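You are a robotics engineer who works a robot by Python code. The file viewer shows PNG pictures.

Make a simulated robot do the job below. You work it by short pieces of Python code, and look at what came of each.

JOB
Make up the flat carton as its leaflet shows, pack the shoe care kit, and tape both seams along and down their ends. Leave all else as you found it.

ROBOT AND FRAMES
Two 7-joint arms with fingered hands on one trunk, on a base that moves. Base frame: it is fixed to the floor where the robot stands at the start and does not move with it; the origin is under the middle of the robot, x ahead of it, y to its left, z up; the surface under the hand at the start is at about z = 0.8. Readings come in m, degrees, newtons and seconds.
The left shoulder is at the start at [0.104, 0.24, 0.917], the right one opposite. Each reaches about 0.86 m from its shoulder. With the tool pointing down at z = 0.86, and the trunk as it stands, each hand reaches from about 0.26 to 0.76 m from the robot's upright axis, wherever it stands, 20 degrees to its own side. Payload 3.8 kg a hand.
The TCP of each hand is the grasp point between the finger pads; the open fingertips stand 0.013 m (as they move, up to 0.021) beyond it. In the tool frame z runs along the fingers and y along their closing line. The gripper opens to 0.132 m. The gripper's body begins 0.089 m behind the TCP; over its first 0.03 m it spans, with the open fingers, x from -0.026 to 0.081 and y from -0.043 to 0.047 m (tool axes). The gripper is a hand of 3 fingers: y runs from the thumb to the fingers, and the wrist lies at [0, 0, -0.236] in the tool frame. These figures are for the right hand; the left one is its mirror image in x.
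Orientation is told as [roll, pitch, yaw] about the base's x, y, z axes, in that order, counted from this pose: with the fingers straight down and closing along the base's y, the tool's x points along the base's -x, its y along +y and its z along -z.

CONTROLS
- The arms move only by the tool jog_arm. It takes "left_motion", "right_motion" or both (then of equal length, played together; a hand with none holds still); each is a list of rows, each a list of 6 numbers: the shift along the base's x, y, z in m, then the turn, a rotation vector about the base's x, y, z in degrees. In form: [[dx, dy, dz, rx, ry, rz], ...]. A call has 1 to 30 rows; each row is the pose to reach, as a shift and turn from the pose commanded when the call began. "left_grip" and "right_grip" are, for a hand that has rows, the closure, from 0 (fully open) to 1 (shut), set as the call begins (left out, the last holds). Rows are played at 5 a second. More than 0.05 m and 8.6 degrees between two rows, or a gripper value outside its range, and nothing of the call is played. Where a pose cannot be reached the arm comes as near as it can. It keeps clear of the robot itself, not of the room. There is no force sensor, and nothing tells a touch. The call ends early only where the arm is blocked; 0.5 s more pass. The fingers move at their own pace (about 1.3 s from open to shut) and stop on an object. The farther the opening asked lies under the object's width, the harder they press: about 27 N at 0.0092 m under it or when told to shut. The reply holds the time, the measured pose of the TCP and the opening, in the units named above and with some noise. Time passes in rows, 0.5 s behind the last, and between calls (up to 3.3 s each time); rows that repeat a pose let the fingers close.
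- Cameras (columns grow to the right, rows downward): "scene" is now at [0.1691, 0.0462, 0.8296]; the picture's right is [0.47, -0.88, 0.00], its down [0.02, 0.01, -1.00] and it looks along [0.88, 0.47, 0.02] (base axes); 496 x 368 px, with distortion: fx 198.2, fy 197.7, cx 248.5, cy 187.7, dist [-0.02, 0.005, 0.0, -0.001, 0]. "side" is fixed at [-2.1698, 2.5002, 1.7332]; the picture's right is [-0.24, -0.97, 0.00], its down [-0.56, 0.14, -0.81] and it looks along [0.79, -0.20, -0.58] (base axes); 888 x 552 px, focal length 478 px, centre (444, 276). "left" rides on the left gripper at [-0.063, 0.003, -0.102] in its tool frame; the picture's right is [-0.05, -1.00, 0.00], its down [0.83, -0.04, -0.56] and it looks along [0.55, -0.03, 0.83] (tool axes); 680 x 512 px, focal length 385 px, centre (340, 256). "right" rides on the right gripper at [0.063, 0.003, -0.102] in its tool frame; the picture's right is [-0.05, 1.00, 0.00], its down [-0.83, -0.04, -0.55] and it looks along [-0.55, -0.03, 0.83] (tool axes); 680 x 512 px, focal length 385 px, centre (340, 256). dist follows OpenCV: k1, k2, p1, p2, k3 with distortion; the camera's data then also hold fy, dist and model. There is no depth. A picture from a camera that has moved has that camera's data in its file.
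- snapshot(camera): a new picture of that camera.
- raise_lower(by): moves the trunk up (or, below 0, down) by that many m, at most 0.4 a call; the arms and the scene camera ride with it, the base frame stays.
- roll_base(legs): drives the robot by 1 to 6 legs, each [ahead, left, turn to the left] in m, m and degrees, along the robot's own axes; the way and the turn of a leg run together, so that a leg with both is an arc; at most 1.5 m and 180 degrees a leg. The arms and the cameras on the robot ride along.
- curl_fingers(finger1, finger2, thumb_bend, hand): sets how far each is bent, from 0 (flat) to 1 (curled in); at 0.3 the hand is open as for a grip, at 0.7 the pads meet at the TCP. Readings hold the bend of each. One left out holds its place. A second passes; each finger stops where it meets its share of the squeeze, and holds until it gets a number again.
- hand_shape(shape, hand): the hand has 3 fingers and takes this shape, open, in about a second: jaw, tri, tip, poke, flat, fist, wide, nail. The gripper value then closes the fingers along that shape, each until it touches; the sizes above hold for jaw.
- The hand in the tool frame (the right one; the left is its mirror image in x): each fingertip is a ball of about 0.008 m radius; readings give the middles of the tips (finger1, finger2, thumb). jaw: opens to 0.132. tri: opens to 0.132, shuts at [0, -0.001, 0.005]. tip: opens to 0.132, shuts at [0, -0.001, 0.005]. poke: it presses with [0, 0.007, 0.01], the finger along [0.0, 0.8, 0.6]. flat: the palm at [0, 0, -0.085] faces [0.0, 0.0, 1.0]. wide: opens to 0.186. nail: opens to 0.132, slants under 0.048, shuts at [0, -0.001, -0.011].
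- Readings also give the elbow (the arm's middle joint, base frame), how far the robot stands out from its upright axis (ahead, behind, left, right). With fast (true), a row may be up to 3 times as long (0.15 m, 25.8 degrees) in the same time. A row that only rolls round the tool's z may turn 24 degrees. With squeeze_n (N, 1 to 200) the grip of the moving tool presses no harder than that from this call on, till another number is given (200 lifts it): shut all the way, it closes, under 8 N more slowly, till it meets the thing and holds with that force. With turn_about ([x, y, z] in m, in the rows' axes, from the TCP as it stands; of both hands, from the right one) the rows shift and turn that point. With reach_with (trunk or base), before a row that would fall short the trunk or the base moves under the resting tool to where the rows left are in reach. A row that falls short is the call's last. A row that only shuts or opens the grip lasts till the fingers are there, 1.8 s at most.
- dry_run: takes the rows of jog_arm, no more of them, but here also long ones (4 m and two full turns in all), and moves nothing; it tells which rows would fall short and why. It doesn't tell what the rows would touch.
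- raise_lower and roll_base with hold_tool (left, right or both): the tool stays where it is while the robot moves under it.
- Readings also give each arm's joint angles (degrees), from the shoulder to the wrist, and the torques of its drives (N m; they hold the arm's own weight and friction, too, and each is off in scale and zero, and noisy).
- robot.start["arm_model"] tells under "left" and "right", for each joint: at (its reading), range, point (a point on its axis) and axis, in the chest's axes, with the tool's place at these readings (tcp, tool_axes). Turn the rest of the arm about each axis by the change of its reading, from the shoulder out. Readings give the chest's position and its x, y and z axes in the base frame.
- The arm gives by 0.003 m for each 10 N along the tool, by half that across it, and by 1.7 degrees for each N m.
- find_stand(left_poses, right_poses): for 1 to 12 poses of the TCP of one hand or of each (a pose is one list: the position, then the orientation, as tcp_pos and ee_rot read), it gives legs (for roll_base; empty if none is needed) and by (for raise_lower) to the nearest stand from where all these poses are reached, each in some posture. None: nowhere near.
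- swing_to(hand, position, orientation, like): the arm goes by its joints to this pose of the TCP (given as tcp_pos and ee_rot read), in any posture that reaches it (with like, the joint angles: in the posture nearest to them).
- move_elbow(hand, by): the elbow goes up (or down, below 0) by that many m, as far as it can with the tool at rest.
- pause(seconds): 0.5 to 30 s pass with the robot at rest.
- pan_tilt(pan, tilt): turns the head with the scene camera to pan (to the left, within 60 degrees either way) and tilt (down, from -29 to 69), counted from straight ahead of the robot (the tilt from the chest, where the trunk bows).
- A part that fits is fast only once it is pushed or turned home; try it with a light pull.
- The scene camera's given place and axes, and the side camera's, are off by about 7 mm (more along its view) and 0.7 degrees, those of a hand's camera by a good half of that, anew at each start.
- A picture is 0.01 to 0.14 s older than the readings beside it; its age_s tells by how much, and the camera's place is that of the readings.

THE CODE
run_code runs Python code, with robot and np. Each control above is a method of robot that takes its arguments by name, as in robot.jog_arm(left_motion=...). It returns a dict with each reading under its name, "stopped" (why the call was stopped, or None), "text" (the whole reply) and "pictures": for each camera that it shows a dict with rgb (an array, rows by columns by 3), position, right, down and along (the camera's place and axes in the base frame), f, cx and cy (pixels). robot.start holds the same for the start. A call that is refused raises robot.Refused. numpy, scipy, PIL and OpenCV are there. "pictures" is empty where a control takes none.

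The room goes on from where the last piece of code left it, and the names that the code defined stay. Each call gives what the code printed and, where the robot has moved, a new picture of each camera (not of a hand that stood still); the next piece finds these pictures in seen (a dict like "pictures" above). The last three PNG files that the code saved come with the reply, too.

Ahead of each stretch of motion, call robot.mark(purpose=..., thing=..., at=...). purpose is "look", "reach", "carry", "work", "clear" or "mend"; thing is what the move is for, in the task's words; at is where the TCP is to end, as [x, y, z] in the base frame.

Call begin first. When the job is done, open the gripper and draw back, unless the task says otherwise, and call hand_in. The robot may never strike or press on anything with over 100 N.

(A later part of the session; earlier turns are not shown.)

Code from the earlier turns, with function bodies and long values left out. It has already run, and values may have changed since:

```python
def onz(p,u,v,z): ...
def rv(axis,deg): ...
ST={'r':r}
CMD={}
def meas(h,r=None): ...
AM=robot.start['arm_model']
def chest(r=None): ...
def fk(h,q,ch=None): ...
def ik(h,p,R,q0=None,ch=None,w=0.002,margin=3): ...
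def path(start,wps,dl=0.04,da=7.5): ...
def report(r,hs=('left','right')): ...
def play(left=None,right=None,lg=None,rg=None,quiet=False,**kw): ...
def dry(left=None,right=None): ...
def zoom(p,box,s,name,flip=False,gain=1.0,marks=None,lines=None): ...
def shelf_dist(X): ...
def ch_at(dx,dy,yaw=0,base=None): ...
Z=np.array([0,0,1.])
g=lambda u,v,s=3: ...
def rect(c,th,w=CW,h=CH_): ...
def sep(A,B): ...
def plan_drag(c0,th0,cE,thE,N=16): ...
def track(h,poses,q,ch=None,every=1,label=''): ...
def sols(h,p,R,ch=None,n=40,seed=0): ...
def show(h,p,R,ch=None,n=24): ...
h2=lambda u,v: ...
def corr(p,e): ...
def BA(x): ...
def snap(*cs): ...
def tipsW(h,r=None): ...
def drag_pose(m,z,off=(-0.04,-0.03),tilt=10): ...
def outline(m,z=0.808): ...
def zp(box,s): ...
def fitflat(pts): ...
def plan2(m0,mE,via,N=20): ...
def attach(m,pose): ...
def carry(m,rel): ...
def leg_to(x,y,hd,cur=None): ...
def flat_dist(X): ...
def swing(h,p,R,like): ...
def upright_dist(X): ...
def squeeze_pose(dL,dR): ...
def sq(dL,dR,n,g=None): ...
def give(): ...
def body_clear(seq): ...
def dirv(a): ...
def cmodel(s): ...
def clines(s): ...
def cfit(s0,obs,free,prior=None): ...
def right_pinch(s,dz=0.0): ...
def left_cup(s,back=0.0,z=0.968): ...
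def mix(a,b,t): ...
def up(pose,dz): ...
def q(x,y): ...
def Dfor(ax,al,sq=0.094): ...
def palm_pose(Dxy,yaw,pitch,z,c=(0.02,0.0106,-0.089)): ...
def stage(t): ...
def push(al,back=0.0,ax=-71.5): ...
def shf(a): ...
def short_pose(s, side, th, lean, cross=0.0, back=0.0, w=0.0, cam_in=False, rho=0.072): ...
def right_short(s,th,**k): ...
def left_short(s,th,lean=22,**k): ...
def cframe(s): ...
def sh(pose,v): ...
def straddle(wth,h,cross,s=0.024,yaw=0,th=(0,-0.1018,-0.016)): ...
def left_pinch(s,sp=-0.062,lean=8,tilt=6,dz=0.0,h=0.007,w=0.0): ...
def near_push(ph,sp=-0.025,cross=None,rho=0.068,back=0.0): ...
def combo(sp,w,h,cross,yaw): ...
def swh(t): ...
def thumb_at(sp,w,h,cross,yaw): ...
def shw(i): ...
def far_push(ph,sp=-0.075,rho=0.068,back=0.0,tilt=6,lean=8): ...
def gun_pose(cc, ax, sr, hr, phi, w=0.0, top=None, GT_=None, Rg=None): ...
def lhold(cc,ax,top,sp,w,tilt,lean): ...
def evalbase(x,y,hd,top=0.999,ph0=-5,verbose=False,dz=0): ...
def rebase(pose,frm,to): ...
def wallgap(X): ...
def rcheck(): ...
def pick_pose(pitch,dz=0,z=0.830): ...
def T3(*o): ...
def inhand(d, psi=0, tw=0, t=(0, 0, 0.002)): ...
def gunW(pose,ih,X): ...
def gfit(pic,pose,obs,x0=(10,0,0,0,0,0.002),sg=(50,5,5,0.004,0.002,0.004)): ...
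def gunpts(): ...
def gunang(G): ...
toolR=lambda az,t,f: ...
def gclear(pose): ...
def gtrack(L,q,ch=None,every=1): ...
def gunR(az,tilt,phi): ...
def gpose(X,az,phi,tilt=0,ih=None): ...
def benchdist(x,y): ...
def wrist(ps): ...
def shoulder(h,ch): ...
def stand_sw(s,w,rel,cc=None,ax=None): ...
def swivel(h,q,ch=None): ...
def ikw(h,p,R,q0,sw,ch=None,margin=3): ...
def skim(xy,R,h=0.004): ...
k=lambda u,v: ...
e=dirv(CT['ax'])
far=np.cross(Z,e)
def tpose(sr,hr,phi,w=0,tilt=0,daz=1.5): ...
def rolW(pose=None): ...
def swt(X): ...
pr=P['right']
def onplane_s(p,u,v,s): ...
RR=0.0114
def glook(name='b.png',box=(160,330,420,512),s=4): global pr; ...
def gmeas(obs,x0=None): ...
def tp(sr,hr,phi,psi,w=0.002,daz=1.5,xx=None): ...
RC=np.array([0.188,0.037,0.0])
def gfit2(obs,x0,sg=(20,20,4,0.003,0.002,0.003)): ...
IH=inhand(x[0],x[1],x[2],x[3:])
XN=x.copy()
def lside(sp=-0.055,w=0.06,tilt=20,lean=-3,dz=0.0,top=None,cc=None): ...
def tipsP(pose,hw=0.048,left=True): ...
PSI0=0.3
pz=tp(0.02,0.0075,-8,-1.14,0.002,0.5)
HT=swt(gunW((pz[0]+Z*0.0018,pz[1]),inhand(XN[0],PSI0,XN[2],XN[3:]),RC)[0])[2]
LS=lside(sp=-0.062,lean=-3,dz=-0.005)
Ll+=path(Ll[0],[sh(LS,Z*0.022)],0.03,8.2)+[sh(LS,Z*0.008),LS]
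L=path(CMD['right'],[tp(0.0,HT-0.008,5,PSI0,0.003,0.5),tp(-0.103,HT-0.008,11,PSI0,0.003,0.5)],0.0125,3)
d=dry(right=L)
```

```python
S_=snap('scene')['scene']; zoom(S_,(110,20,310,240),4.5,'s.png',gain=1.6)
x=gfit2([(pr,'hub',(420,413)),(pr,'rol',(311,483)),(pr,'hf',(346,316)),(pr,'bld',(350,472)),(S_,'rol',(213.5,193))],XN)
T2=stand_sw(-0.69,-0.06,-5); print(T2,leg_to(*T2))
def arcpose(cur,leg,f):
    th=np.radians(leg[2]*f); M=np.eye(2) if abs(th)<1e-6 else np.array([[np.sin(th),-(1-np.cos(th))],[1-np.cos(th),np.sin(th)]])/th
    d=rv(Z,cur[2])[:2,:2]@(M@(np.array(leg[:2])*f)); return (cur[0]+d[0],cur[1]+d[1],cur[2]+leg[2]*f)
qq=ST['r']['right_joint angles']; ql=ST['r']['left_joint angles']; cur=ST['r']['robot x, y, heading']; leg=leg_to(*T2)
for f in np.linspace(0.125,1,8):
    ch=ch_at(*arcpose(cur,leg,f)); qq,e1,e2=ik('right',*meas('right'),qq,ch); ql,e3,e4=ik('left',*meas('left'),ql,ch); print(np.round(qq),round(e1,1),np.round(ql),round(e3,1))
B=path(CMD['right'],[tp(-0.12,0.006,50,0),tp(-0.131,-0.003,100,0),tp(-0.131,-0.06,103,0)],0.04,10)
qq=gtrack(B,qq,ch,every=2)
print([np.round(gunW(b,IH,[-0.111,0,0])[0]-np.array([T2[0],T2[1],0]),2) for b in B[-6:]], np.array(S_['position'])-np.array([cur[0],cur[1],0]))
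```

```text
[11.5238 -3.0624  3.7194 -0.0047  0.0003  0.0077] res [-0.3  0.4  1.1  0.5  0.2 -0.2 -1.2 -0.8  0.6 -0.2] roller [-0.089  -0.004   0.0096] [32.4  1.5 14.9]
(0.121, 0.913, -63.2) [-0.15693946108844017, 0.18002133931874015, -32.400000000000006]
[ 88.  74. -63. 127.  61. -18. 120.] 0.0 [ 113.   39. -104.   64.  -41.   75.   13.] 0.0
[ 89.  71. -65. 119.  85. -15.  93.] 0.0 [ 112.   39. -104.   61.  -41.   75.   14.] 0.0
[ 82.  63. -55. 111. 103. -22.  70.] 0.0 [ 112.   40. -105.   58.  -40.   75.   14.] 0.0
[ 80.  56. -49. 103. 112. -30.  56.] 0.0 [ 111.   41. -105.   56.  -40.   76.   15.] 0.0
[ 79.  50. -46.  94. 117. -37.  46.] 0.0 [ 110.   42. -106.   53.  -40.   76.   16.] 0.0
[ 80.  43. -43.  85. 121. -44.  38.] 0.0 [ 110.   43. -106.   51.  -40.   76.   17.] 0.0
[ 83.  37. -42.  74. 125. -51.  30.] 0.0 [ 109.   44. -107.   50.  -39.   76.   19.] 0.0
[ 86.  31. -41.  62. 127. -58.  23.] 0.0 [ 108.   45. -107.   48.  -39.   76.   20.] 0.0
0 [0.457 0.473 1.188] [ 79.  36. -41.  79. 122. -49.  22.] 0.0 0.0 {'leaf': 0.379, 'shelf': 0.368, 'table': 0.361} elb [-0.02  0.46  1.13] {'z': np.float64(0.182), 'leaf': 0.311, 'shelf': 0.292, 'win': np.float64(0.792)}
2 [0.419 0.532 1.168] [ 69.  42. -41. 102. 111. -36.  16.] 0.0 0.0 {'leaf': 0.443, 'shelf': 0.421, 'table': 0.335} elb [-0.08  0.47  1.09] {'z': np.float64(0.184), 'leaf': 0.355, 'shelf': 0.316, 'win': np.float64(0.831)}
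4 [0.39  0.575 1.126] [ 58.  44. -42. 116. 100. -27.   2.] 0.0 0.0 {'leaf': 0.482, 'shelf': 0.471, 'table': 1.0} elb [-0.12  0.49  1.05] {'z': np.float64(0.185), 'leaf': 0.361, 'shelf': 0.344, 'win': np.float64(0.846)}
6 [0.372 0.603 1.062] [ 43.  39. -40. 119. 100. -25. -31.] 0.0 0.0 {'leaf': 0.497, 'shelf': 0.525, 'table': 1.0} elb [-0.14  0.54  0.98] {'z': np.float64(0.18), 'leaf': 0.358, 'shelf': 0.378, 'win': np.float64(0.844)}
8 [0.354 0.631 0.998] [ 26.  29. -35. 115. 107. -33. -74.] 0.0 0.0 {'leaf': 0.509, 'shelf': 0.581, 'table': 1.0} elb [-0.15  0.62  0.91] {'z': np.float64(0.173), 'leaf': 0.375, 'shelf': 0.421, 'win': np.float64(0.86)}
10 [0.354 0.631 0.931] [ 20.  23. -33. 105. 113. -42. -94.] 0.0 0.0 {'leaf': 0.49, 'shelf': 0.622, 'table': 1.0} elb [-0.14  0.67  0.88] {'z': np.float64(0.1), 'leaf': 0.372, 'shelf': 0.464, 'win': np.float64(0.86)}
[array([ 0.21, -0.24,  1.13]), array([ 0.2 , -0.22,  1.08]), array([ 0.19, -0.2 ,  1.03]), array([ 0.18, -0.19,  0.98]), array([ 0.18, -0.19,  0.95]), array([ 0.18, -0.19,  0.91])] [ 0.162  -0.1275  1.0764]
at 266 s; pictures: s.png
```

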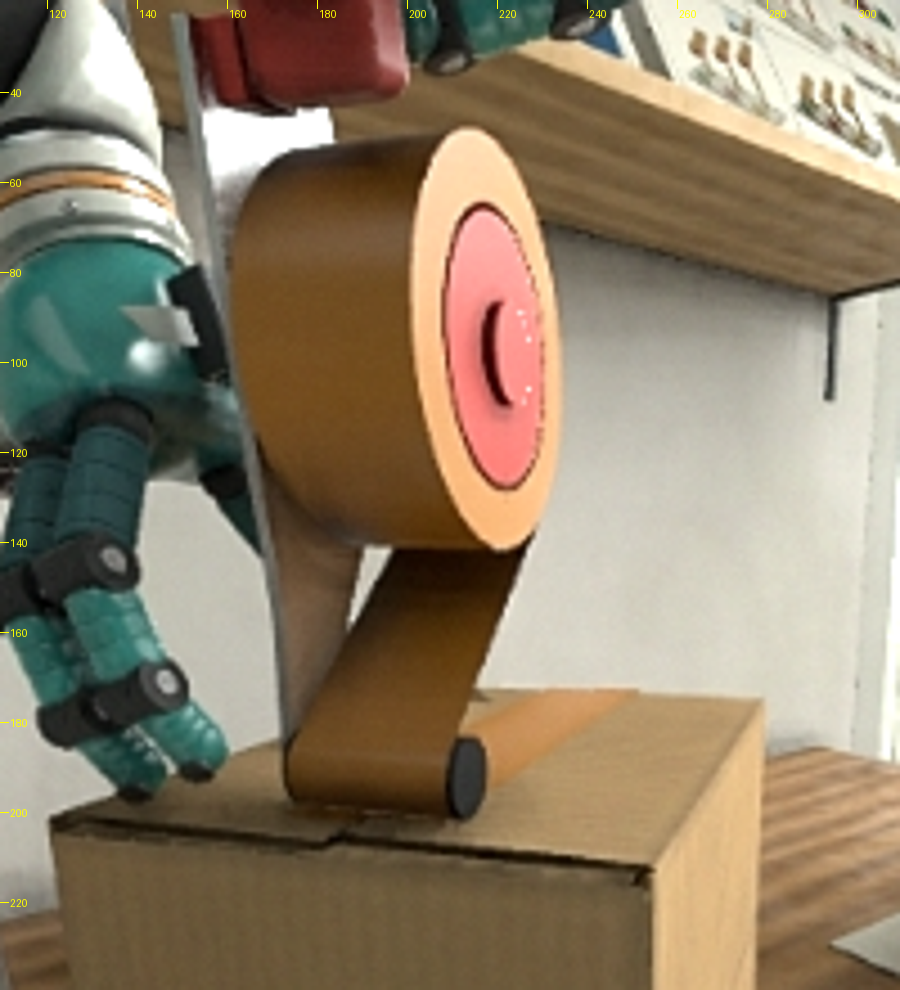

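```python
robot.mark(purpose='work',thing='tape gun on the carton',at=[float(v) for v in CMD['right'][0]])
r=robot.roll_base(legs=[leg],hold_tool='both'); ST['r']=r; report(r); glook(box=(240,330,500,512)); print([swt(t) for t in tipsW('left')])
```

```text
left tcp [0.5539 0.4427 1.0163] rpy [2.7, 20.2, 31.9] err mm [-0.   0.4  7.8] deg 0.3 w 0.0702 
   q [112.5, 40.0, -103.6, 61.6, -41.1, 75.2, 13.0] elb [0.5378, 0.7565, 1.2842] tq [15.3, 1.75, 2.27, -1.34, -0.77, -0.43, -0.06]
right tcp [0.4765 0.4449 1.2048] rpy [44.1, 73.3, -108.5] err mm [-0.3  1.   6. ] deg 0.7 w 0.0188 
   q [96.6, 72.1, -73.5, 120.7, 73.3, -10.8, 108.0] elb [0.0017, 0.2115, 1.2619] tq [10.07, 2.72, 4.34, -0.83, 0.1, -0.14, 0.07]
t 267.8 stopped None {'cut short': 'leg 1'} chest [0.0781, 0.7385, 1.1772] base [0.0876, 0.7289, -38.3]
roller (old hold) [-0.104   0.0034  0.0111] tips [[0.0116, 0.016, 0.0048], [-0.0121, 0.016, 0.0049], [0.0, -0.0157, 0.0028]] w 0.0188
[array([-0.1049,  0.0706,  0.0101]), array([-0.1047,  0.0485,  0.0196]), array([-0.0185,  0.0581,  0.0112])]
at 268 s; pictures: scene, side, b.png
```

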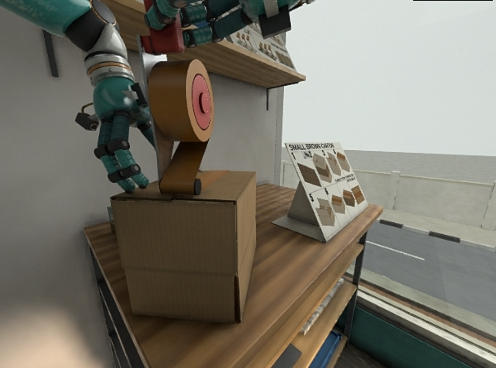

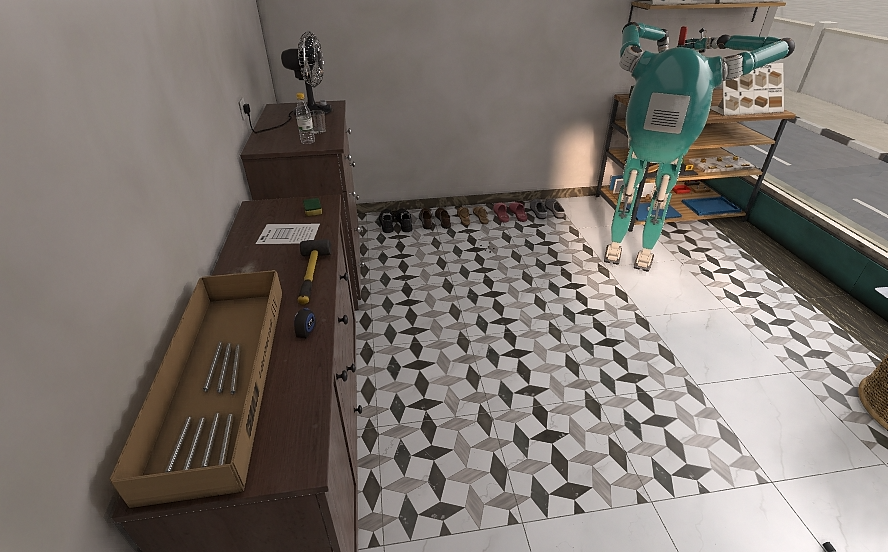

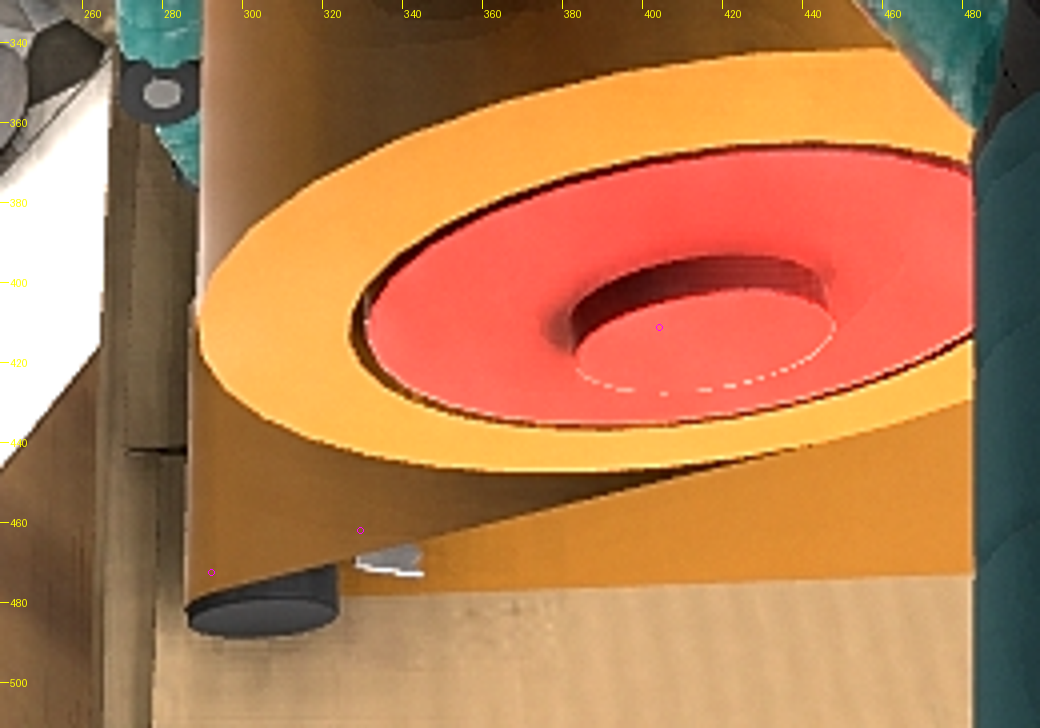

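```python
r=robot.move_elbow(hand='right',by=-0.15); ST['r']=r; report(r,['right'])
r=robot.roll_base(legs=[leg_to(*T2)],hold_tool='both'); ST['r']=r; report(r); glook(box=(240,330,500,512)); print([swt(t) for t in tipsW('left')])
```

```text
right tcp [0.4779 0.4447 1.2064] rpy [43.6, 73.3, -109.0] err mm [1.1 0.8 7.6] deg 0.5 w 0.0188 
   q [66.7, 54.1, -31.3, 119.5, 76.3, -40.8, 89.8] elb [0.0372, 0.2173, 1.1141] tq [12.94, 6.1, 7.15, 0.44, -0.26, 1.47, -0.09]
t 269.5 stopped None {} chest [0.08, 0.7374, 1.176] base [0.0875, 0.729, -38.3]
left tcp [0.5569 0.4427 1.0155] rpy [3.1, 20.4, 31.9] err mm [3.  0.4 7. ] deg 0.5 w 0.0688 
   q [107.8, 44.6, -105.1, 46.4, -40.2, 77.1, 19.4] elb [0.5654, 0.768, 1.2662] tq [23.06, 2.32, 5.42, -3.02, 0.03, -0.17, 0.0]
right tcp [0.4783 0.444  1.2054] rpy [44.1, 73.4, -108.5] err mm [1.5 0.1 6.6] deg 0.7 w 0.0188 
   q [82.9, 25.8, -28.8, 62.0, 114.2, -63.5, 27.3] elb [0.0378, 0.4804, 1.1358] tq [17.3, 4.5, 5.06, 3.1, 0.52, 0.56, -0.08]
t 273.9 stopped None {} chest [0.1164, 0.9244, 1.1775] base [0.1204, 0.9164, -62.8]
roller (old hold) [-0.1025  0.0047  0.0118] tips [[0.0116, 0.016, 0.0048], [-0.0121, 0.016, 0.0049], [0.0, -0.0157, 0.0028]] w 0.0188
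[array([-0.1051,  0.0729,  0.0092]), array([-0.1031,  0.0512,  0.0192]), array([-0.017 ,  0.061 ,  0.0105])]
at 274 s; pictures: scene, side, b.png
```

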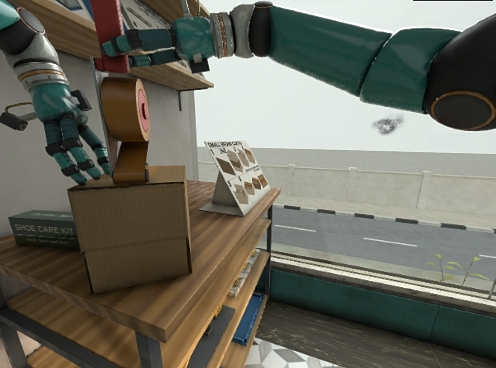

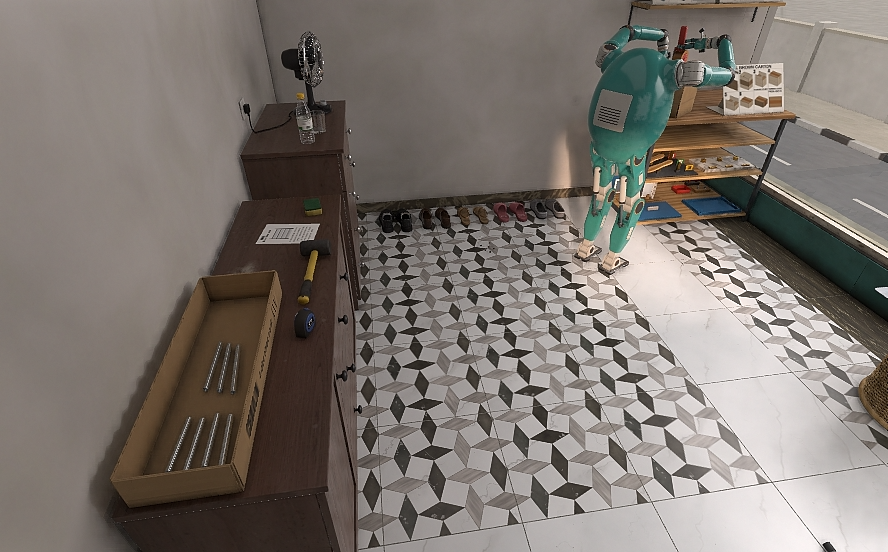

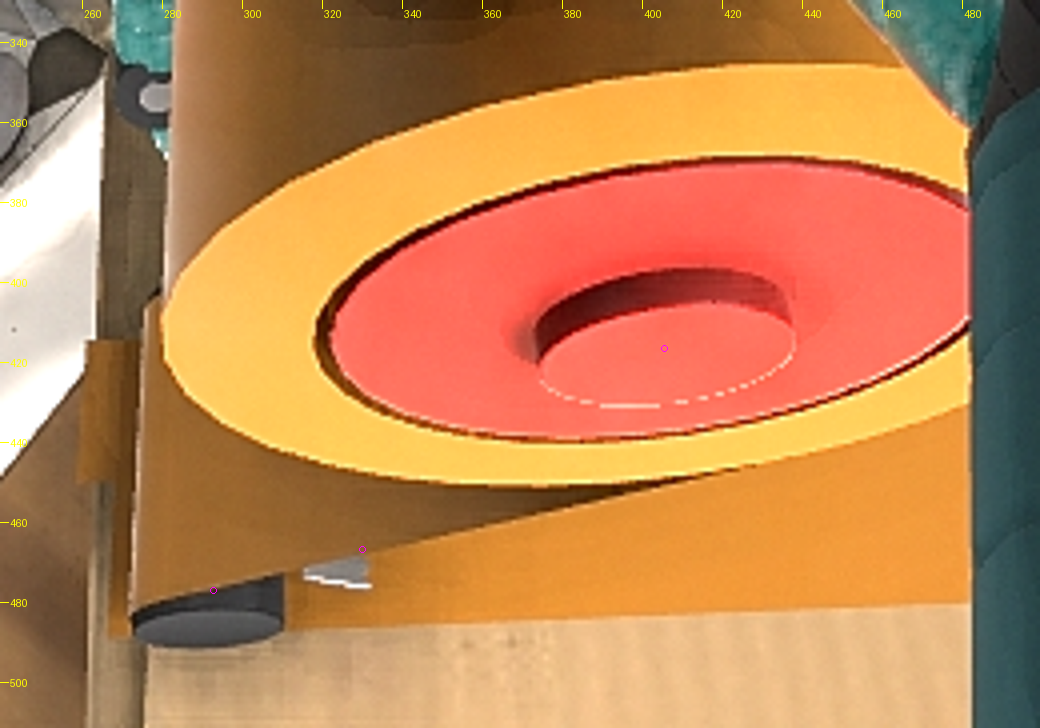

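```python
def jgeo(h,q,ch=None):
    m=AM[h]; cc,Rch=ch or chest(); R=np.eye(3); t=np.zeros(3); pts=[];ax=[]
    for i in range(7):
        p=np.array(m['point'][i]); pts.append(cc+Rch@(R@p+t)); ax.append(Rch@R@np.array(m['axis'][i]))
        Ri=rv(m['axis'][i],q[i]-m['at'][i]); t=R@(p-Ri@p)+t; R=R@Ri
    tcp,Rt,_=fk(h,q,ch); return np.array(pts),np.array(ax),tcp,Rt
def jac(pts,ax,X,n=7):
    J=np.cross(ax,X-pts); J[n:]=0; return J
def greg(h,q,gun):
    pts,ax,tcp,Rt=jgeo(h,q); cols=[]
    for X,n in (((pts[1]+pts[3])/2,3),(pts[3],3),((pts[3]+pts[5])/2,5),(pts[5],5),(tcp-0.12*Rt[:,2],7)): cols.append(jac(pts,ax,X,n)[:,2]*9.81)
    cols.append(jac(pts,ax,gunW((tcp,Rt),IH,[0.075,-0.014,-0.004])[0])[:,2]*9.81*gun)
    return np.array(cols).T
SM=[('right',[88.8,99.4,-100.3,64.8,153.7,-84.4,-15.9],[9.77,5.29,7.36,-2.87,1.02,-0.28,-0.03],1),('right',[105.9,109.9,-71.8,110.6,145.7,-41.1,59.6],[7.73,0.82,8.34,-3.47,0.42,1.7,-0.04],1),
('right',[81.6,52.9,-54.8,56.9,140.3,-45.0,26.1],[19.06,7.25,8.06,1.02,1.01,0.81,-0.07],1),('right',[84.6,67.6,-60.1,90.0,134.7,-29.3,56.4],[15.52,5.91,9.86,-0.84,0.49,1.17,-0.13],1),
('right',[80.3,47.0,-47.5,46.4,139.5,-54.6,19.1],[20.18,7.76,7.68,2.51,1.45,0.68,-0.14],1),('right',[86.0,60.6,-57.2,71.3,136.7,-41.0,48.8],[16.48,6.53,9.22,-0.05,0.68,0.98,-0.15],1),
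('left',[144.5,33.9,-122.9,83.7,-30.5,59.7,105.5],[18.8,3.37,5.32,-5.5,-0.01,-0.28,0.05],0)]
SIG=np.array([0.9,0.9,0.6,0.6,0.15,0.15,0.05])
from scipy.optimize import nnls
A_=np.vstack([greg(h,np.array(q_),g)/SIG[:,None] for h,q_,t_,g in SM]); b_=np.concatenate([np.array(t_)/SIG for h,q_,t_,g in SM])
MS=nnls(A_,b_)[0]; print(MS); print(np.round((b_-A_@MS).reshape(-1,7)*SIG,2))
def force(h,gun=None,q=None,tq=None,quiet=False):
    # force of the surroundings on the hand (at the roller if the gun is held), in carton axes s,w,up
    gun=(h=='right' and HASGUN) if gun is None else gun
    q=np.array(ST['r'][h+'_joint angles'] if q is None else q); tq=np.array(ST['r'][h+'_joint torques'] if tq is None else tq)
    pts,ax,tcp,Rt=jgeo(h,q); X=gunW((tcp,Rt),IH,RC)[0] if gun else tcp
    res=tq-greg(h,q,gun)@MS; F=-np.linalg.lstsq(jac(pts,ax,X)/SIG[:,None],res/SIG,rcond=None)[0]
    out=np.round([F@e,F@far,F[2]],1)
    if not quiet: print(h,'force s,w,z',out)
    return out
HASGUN=True
force('right'); force('left')
force('right',q=[83.6,55.8,-54.0,62.1,140.3,-47.1,35.9],tq=[18.61,6.31,9.02,1.88,1.73,0.25,0.43]);force('right',q=[77.3,63.9,-48.5,88.6,126.1,-34.9,61.0],tq=[14.97,7.47,9.16,0.54,0.32,1.16,-0.07]);force('right',q=[82.6,52.0,-45.4,56.9,133.5,-52.1,43.6],tq=[18.14,7.47,7.98,1.88,1.03,0.97,-0.13])
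force('right',q=[82.2,73.7,-54.8,133.0,50.1,-27.3,130.6],tq=[7.91,4.58,3.82,-0.02,0.4,0.06,0.14]); force('left',q=[113.7,38.5,-103.0,66.2,-41.4,74.8,11.4],tq=[15.47,1.43,2.49,-0.55,-0.64,-0.46,-0.01])
```

```text
[0.     2.1686 0.     0.9039 1.3865 0.0781]
[[-0.09 -0.42  0.48 -0.21 -0.03 -0.01 -0.02]
 [-0.68 -0.37  0.31 -0.   -0.13  0.27 -0.03]
 [-0.57  0.14 -0.23 -0.28 -0.05  0.03 -0.06]
 [-1.14 -0.12  0.11 -0.3  -0.07 -0.1  -0.13]
 [-0.01  0.52  0.46  0.13  0.13  0.1  -0.13]
 [-1.92  0.04  0.06 -0.26 -0.17 -0.12 -0.15]
 [ 3.84 -2.98  1.02  0.1  -0.09 -0.03  0.05]]
right force s,w,z [-0.3 -0.3  4.2]
left force s,w,z [-0.7 -0.6 -0.5]
right force s,w,z [ 2.3 -0.8 -0.7]
right force s,w,z [0.2 0.5 0.9]
right force s,w,z [-0.4  0.2  0.6]
right force s,w,z [ 0.9 -0.3  8.7]
left force s,w,z [-1.3  1.5 12.9]
at 274 s; pictures: none, as the robot has not moved
```

```python
import re,ast
def cmdsync(h):
    est=[]
    for dv in ([0,0,0],[0.00033]*3,[0.00066]*3):
        t=robot.dry_run(**{h+'_motion':[list(dv)+[0,0,0]]})['text']; T=np.array(ast.literal_eval(re.search(r'\(base frame\): (\[\[.*?\]\])',t).group(1)))
        p,R=meas(h); est.append((T-np.array(ST['r'][h+'_fingertips'])@R.T).mean(0)-dv)
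    pc=np.mean(est,0); print(h,'cmd-meas mm',np.round((pc-p)*1000,1),'cmd-oldcmd',np.round((pc-CMD[h][0])*1000,1)); CMD[h]=(pc,R)
cmdsync('left'); cmdsync('right')
S_=snap('scene')['scene']; zoom(S_,(50,120,220,310),5,'s.png',gain=1.6)
x=gfit2([(pr,'hub',(406,418)),(pr,'rol',(291.5,486.3)),(pr,'hf',(341,317)),(pr,'bld',(332,476))],XN)
for uv in [(262.5,510),(263,470),(264,380)]: print('crease',swt(onz(pr,*uv,0.996)))
for uv in [(276,510),(331,487),(480,480.5)]: print('flap end / tape edge',swt(onz(pr,*uv,1.0)))
```

```text
left cmd-meas mm [-0.7  0.7 -0. ] cmd-oldcmd [2.3 1.1 7. ]
right cmd-meas mm [1.1 0.8 0.1] cmd-oldcmd [2.5 0.9 6.7]
[10.7416  0.6436  3.1765 -0.003   0.0007  0.0101] res [ 0.4  0.3  1.1  0.5 -0.2 -0.1 -1.4 -0.7] roller [-0.1024 -0.0006  0.0101] [31.5  1.9 10.7]
crease [-0.1205 -0.0348 -0.003 ]
crease [-0.1218 -0.0118 -0.003 ]
crease [-0.1256  0.0525 -0.003 ]
flap end / tape edge [-0.1121 -0.0359  0.001 ]
flap end / tape edge [-0.0765 -0.0242  0.001 ]
flap end / tape edge [ 0.0302 -0.0235  0.001 ]
at 274 s; pictures: scene, side, s.png
```

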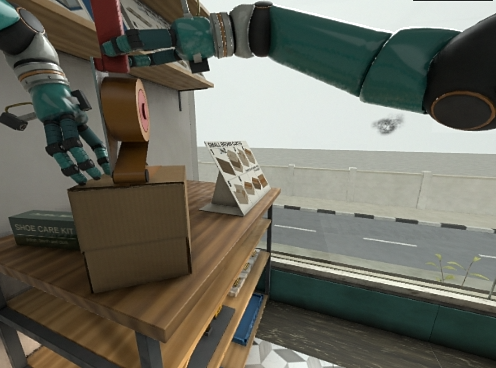

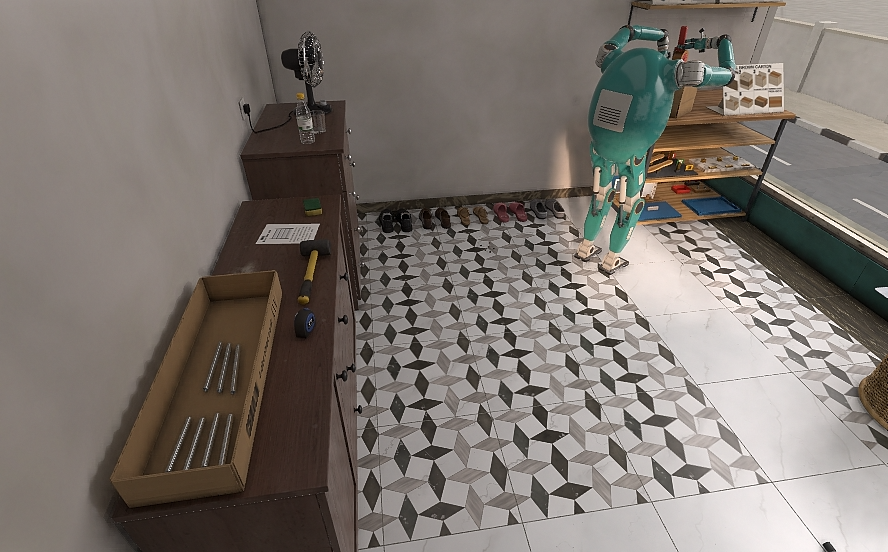

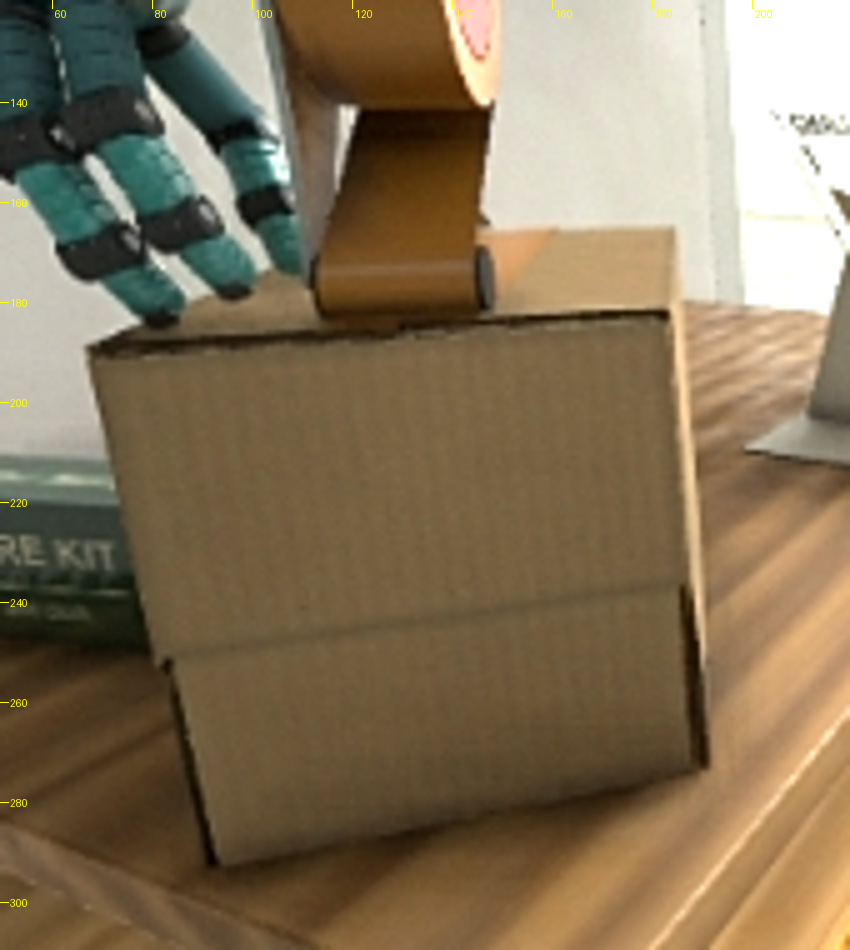

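```python
XN=x.copy(); XN[3]+=0.0023; IH=inhand(XN[0],XN[1],XN[2],XN[3:]); print(swt(rolW()))
SN=-0.1225
a=sh(CMD['left'],-Z*0.009)
Wp=[tp(-0.114,0.009,20,0.8,0.002,1),tp(-0.124,0.0095,42,2.5,0.002,2),tp(-0.132,0.005,70,4,0.002,3),tp(SN-RR+0.002,-0.010,100,5,0.002,3.3)]
L=[CMD['right']]+path(CMD['right'],Wp,0.03,6)
Ll=[a]*len(L)
d=dry(right=L); print(d[:200],len(L)); gtrack(L,ST['r']['right_joint angles'],every=6)
if d.startswith('every'):
    robot.mark(purpose='work',thing='tape gun on the carton',at=[float(v) for v in L[-1][0]])
    r=play(left=Ll,right=L); glook(box=(200,330,460,512)); force('right'); force('left')
```

```text
[-0.1028 -0.0001  0.0123]
every row is in reach
right fingertips at the last pose, as now bent (base frame): [[0.345, 0.64, 1.004], [0.354, 0.618, 1.01], [0.354, 0.622, 0.976]] 18
0 [0.479 0.445 1.205] [ 83.  26. -29.  62. 114. -63.  28.] 0.0 0.0 {'leaf': 0.351, 'shelf': 0.338, 'table': 0.379} elb [0.04 0.48 1.13] {'z': np.float64(0.196), 'leaf': 0.294, 'shelf': 0.265, 'win': np.float64(0.775)}
6 [0.408 0.543 1.174] [ 61.  33. -26. 104. 102. -49.  14.] 0.0 0.0 {'leaf': 0.454, 'shelf': 0.43, 'table': 1.0} elb [-0.06  0.49  1.04] {'z': np.float64(0.198), 'leaf': 0.366, 'shelf': 0.314, 'win': np.float64(0.841)}
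12 [0.362 0.606 1.084] [ 38.  30. -27. 118.  97. -42. -29.] 0.0 0.0 {'leaf': 0.502, 'shelf': 0.52, 'table': 1.0} elb [-0.11  0.57  0.94] {'z': np.float64(0.2), 'leaf': 0.369, 'shelf': 0.37, 'win': np.float64(0.853)}
17 [0.348 0.624 0.991] [ 23.  21. -25. 110. 106. -50. -81.] 0.0 0.0 {'leaf': 0.485, 'shelf': 0.585, 'table': 1.0} elb [-0.12  0.65  0.88] {'z': np.float64(0.157), 'leaf': 0.376, 'shelf': 0.423, 'win': np.float64(0.859)}
left tcp [0.5566 0.4426 1.0157] rpy [2.9, 20.6, 32.0] err mm [ 0.4 -0.8  9.2] deg 0.3 w 0.0701 
   q [107.6, 44.4, -105.0, 46.1, -40.2, 77.0, 19.4] elb [0.5665, 0.7647, 1.2639] tq [12.62, 0.4, 1.21, -0.19, -0.57, 0.19, -0.12]
right tcp [0.3467 0.6264 0.9896] rpy [95.7, -13.7, -66.3] err mm [-1.7  2.3 -1.3] deg 0.5 w 0.0187 
   q [23.3, 21.6, -25.5, 110.6, 105.7, -49.5, -80.4] elb [-0.1212, 0.6511, 0.8807] tq [10.1, 0.04, 4.66, 6.07, 0.87, 1.55, -0.18]
t 278.6 stopped None {} chest [0.115, 0.9256, 1.1769] base [0.1204, 0.9165, -62.8]
roller (old hold) [-0.1348  0.0006  0.0016] tips [[0.0117, 0.016, 0.0035], [-0.0118, 0.0152, 0.0053], [-0.0002, -0.0166, 0.003]] w 0.0187
right force s,w,z [-3.   0.4 -0.7]
left force s,w,z [ 0.5  1.1 15.4]
at 279 s; pictures: scene, right, side, b.png
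```

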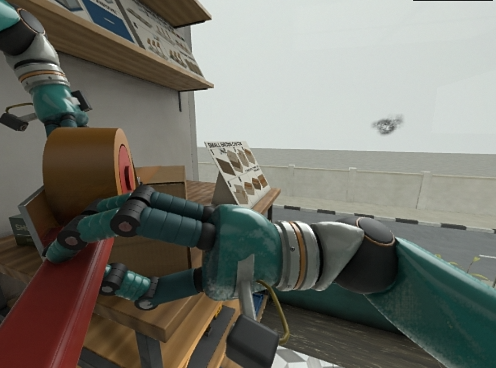

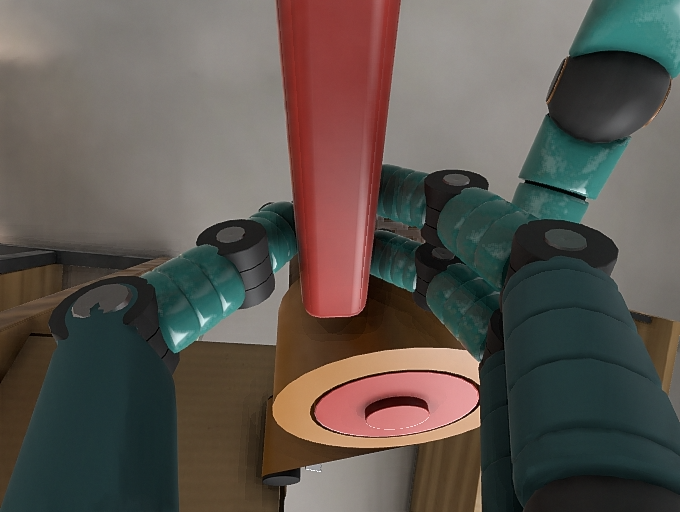

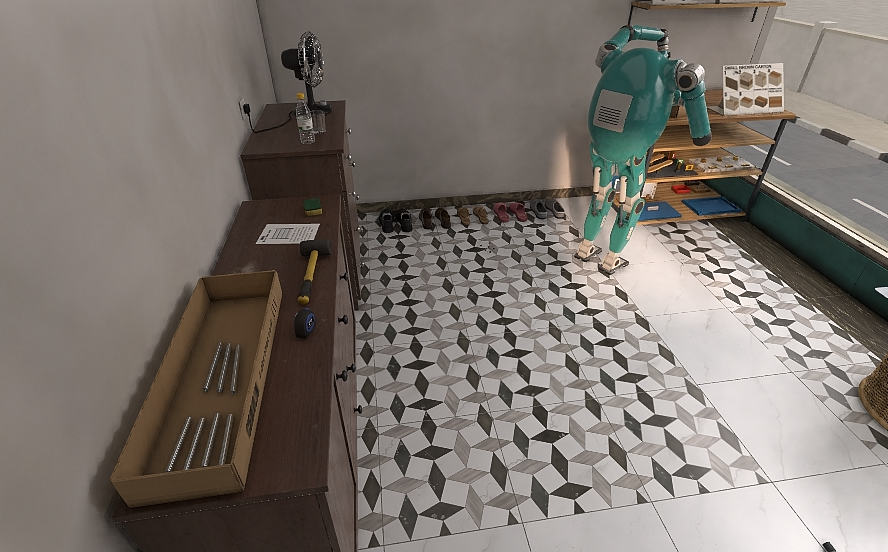

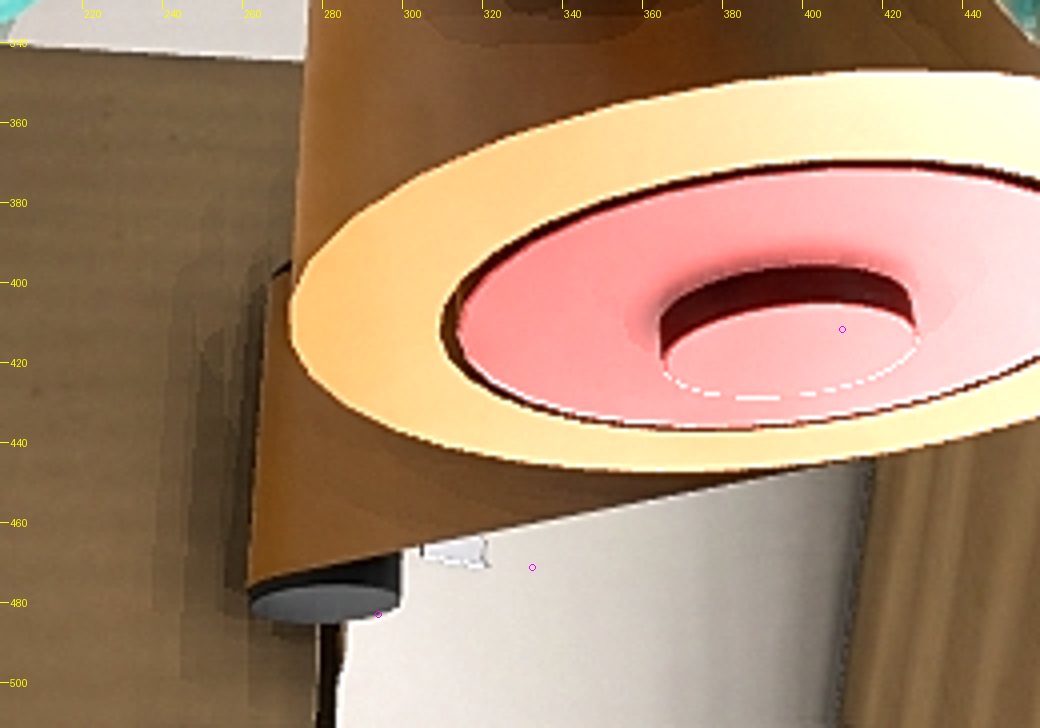

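```python
a=sh(CMD['right'],e*0.004-Z*0.004); b=sh(a,-Z*0.062+e*0.001)
robot.mark(purpose='work',thing='tape gun on the carton',at=[float(v) for v in b[0]])
r=play(right=[a]+path(a,[b],0.008)); glook(box=(200,330,460,512)); force('right'); force('left')
```

```text
right tcp [0.3506 0.6227 0.9244] rpy [96.0, -14.1, -66.0] err mm [-0.4  2.8 -0.5] deg 0.2 w 0.0186 
   q [20.1, 17.3, -25.0, 99.5, 109.7, -55.0, -95.1] elb [-0.1122, 0.6789, 0.8706] tq [10.11, -0.58, 5.36, 6.11, 1.06, 1.89, -0.06]
t 280.9 stopped None {} chest [0.115, 0.9255, 1.1769] base [0.1204, 0.9165, -62.8]
roller (old hold) [-0.1298  0.0031 -0.062 ] tips [[0.0126, 0.0163, 0.0053], [-0.0118, 0.0152, 0.0053], [-0.0002, -0.0166, 0.003]] w 0.0186
right force s,w,z [-5.4  1.1 -0.1]
left force s,w,z [ 2.4  1.3 15.2]
at 281 s; pictures: scene, right, side, b.png
```

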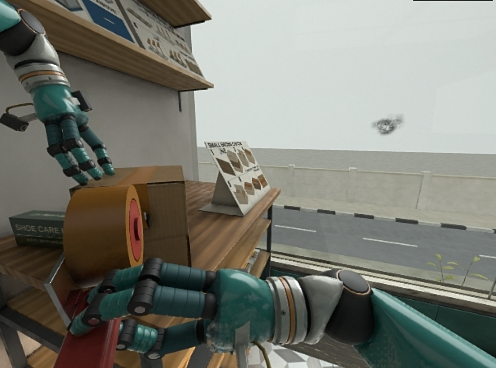

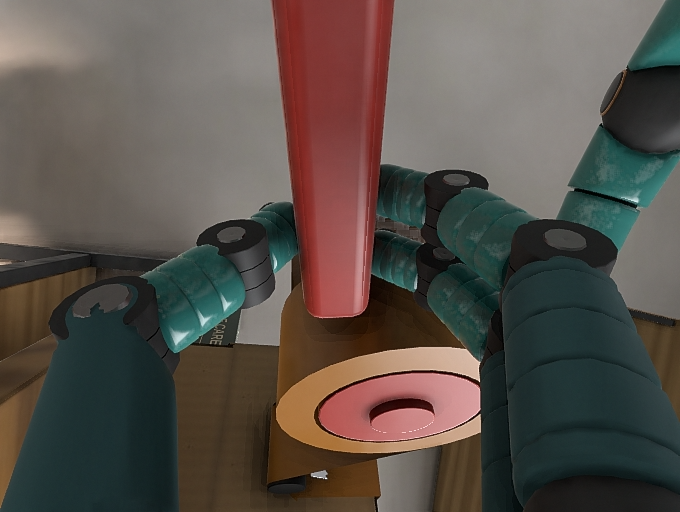

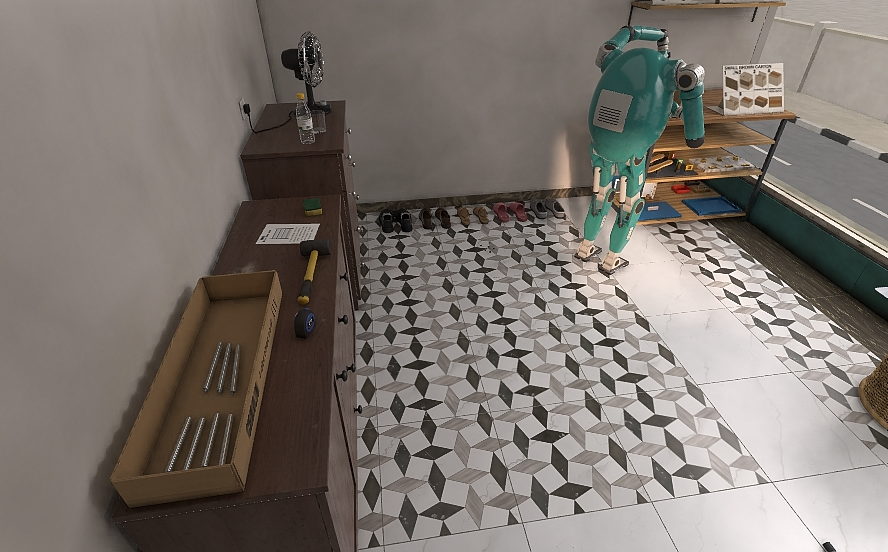

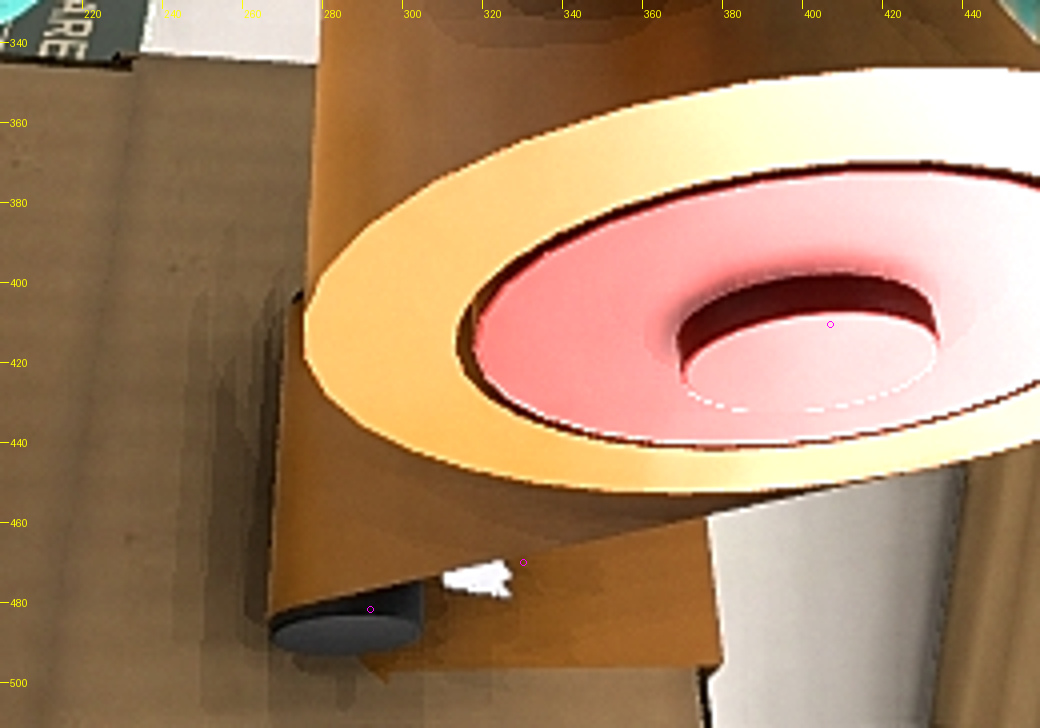

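```python
Wp=[tp(SN-RR-0.001,-0.068,90,3,0.002,3.3),tp(SN-RR-0.002,-0.068,60,2.5,0.002,3.3),tp(SN-RR-0.003,-0.066,36,1.5,0.002,3.3)]
L=path(CMD['right'],Wp,0.03,7)
d=dry(right=L); print(d[:20],len(L))
if d.startswith('every'):
    robot.mark(purpose='work',thing='tape gun (cut the tape)',at=[float(v) for v in L[-1][0]])
    r=play(right=L); glook(box=(200,330,460,512)); force('right'); force('left')
```

```text
every row is in reac 11
right tcp [0.4082 0.5373 1.1081] rpy [79.3, 51.7, -72.5] err mm [-1.2 -0.6 -0. ] deg 0.1 w 0.0185 
   q [56.9, 32.9, -30.5, 98.9, 108.3, -48.2, 7.9] elb [-0.0684, 0.5063, 1.0136] tq [15.08, 3.79, 7.88, 4.59, 0.73, 1.51, -0.15]
t 283.6 stopped None {} chest [0.117, 0.9254, 1.1762] base [0.1205, 0.9165, -62.8]
roller (old hold) [-0.1342  0.0008 -0.0647] tips [[0.0126, 0.0163, 0.0053], [-0.0118, 0.0152, 0.0053], [-0.0002, -0.0166, 0.003]] w 0.0185
right force s,w,z [-0.3  0.7 -0.7]
left force s,w,z [ 2.3  1.  15.9]
at 284 s; pictures: scene, right, side, b.png
```

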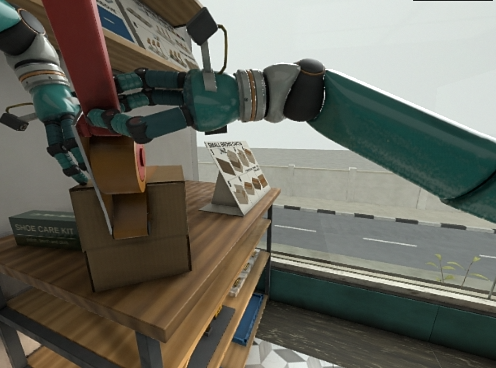

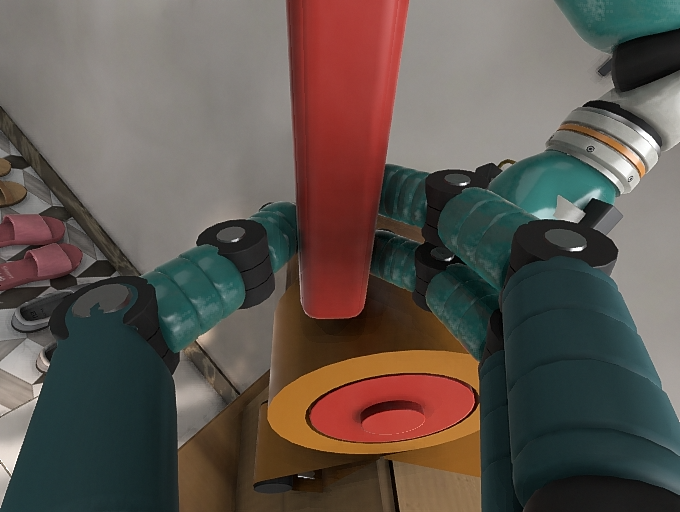

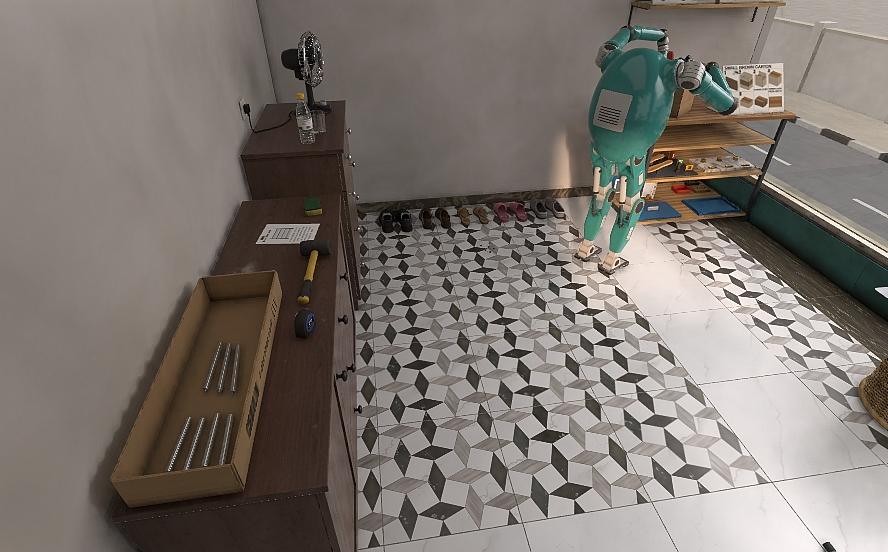

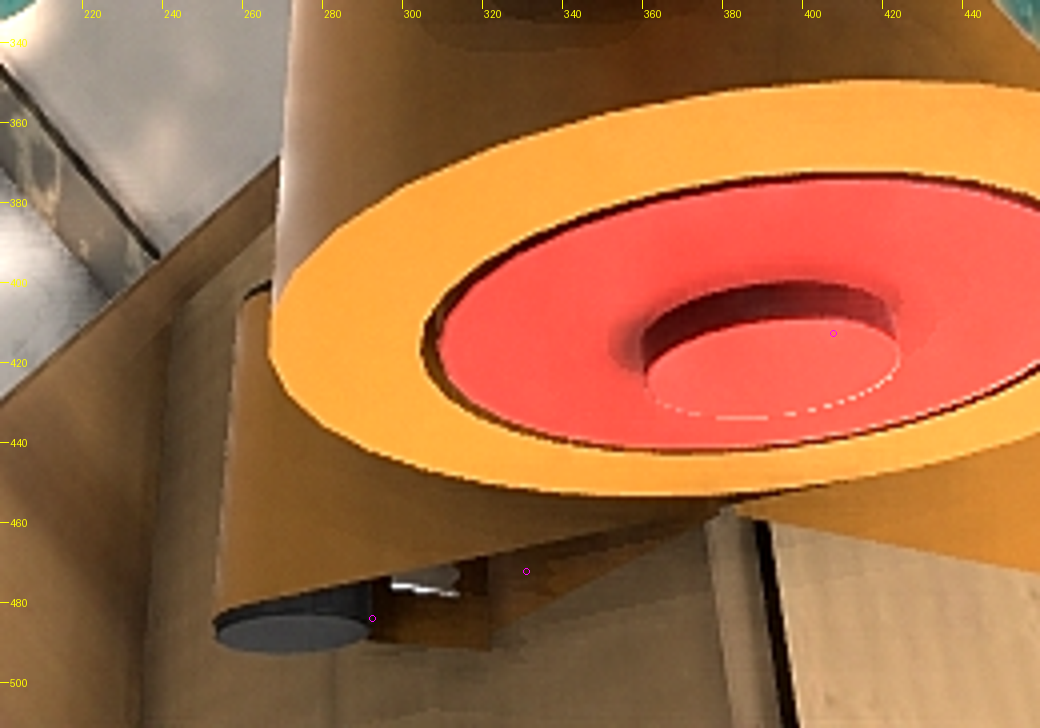

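```python
Wp=[tp(-0.19,-0.06,33,3.5,-0.005,3),tp(-0.24,-0.02,27,3,-0.05,3),tp(-0.26,0.04,20,3,-0.13,3)]
L=path(CMD['right'],Wp,0.03,7)
d=dry(right=L); print(d[:20],len(L))
if d.startswith('every'):
    robot.mark(purpose='clear',thing='tape gun (cut the tape)',at=[float(v) for v in L[-1][0]])
    r=play(right=L); glook(box=(200,330,460,512)); force('right'); force('left'); S_=snap('scene')['scene']; zoom(S_,(50,120,220,310),5,'s.png',gain=1.6)
```

```text
every row is in reac 9
right tcp [0.2602 0.5307 1.23  ] rpy [68.6, 64.8, -82.0] err mm [-1.8 -0.3 -0.2] deg 0.4 w 0.0185 
   q [56.6, 55.0, -13.5, 112.6, 125.4, -57.9, 33.3] elb [-0.1774, 0.4853, 1.0839] tq [13.47, 6.47, 7.64, 0.94, 0.66, 1.78, -0.23]
t 286.0 stopped None {} chest [0.1172, 0.9252, 1.1758] base [0.1205, 0.9165, -62.8]
roller (old hold) [-0.2517 -0.1323  0.0414] tips [[0.0126, 0.0163, 0.0053], [-0.0118, 0.0152, 0.0053], [-0.0002, -0.0166, 0.003]] w 0.0185
right force s,w,z [-0.9 -0.3 -0.6]
left force s,w,z [ 1.8  1.3 16.6]
at 286 s; pictures: scene, right, side, b.png, s.png
```

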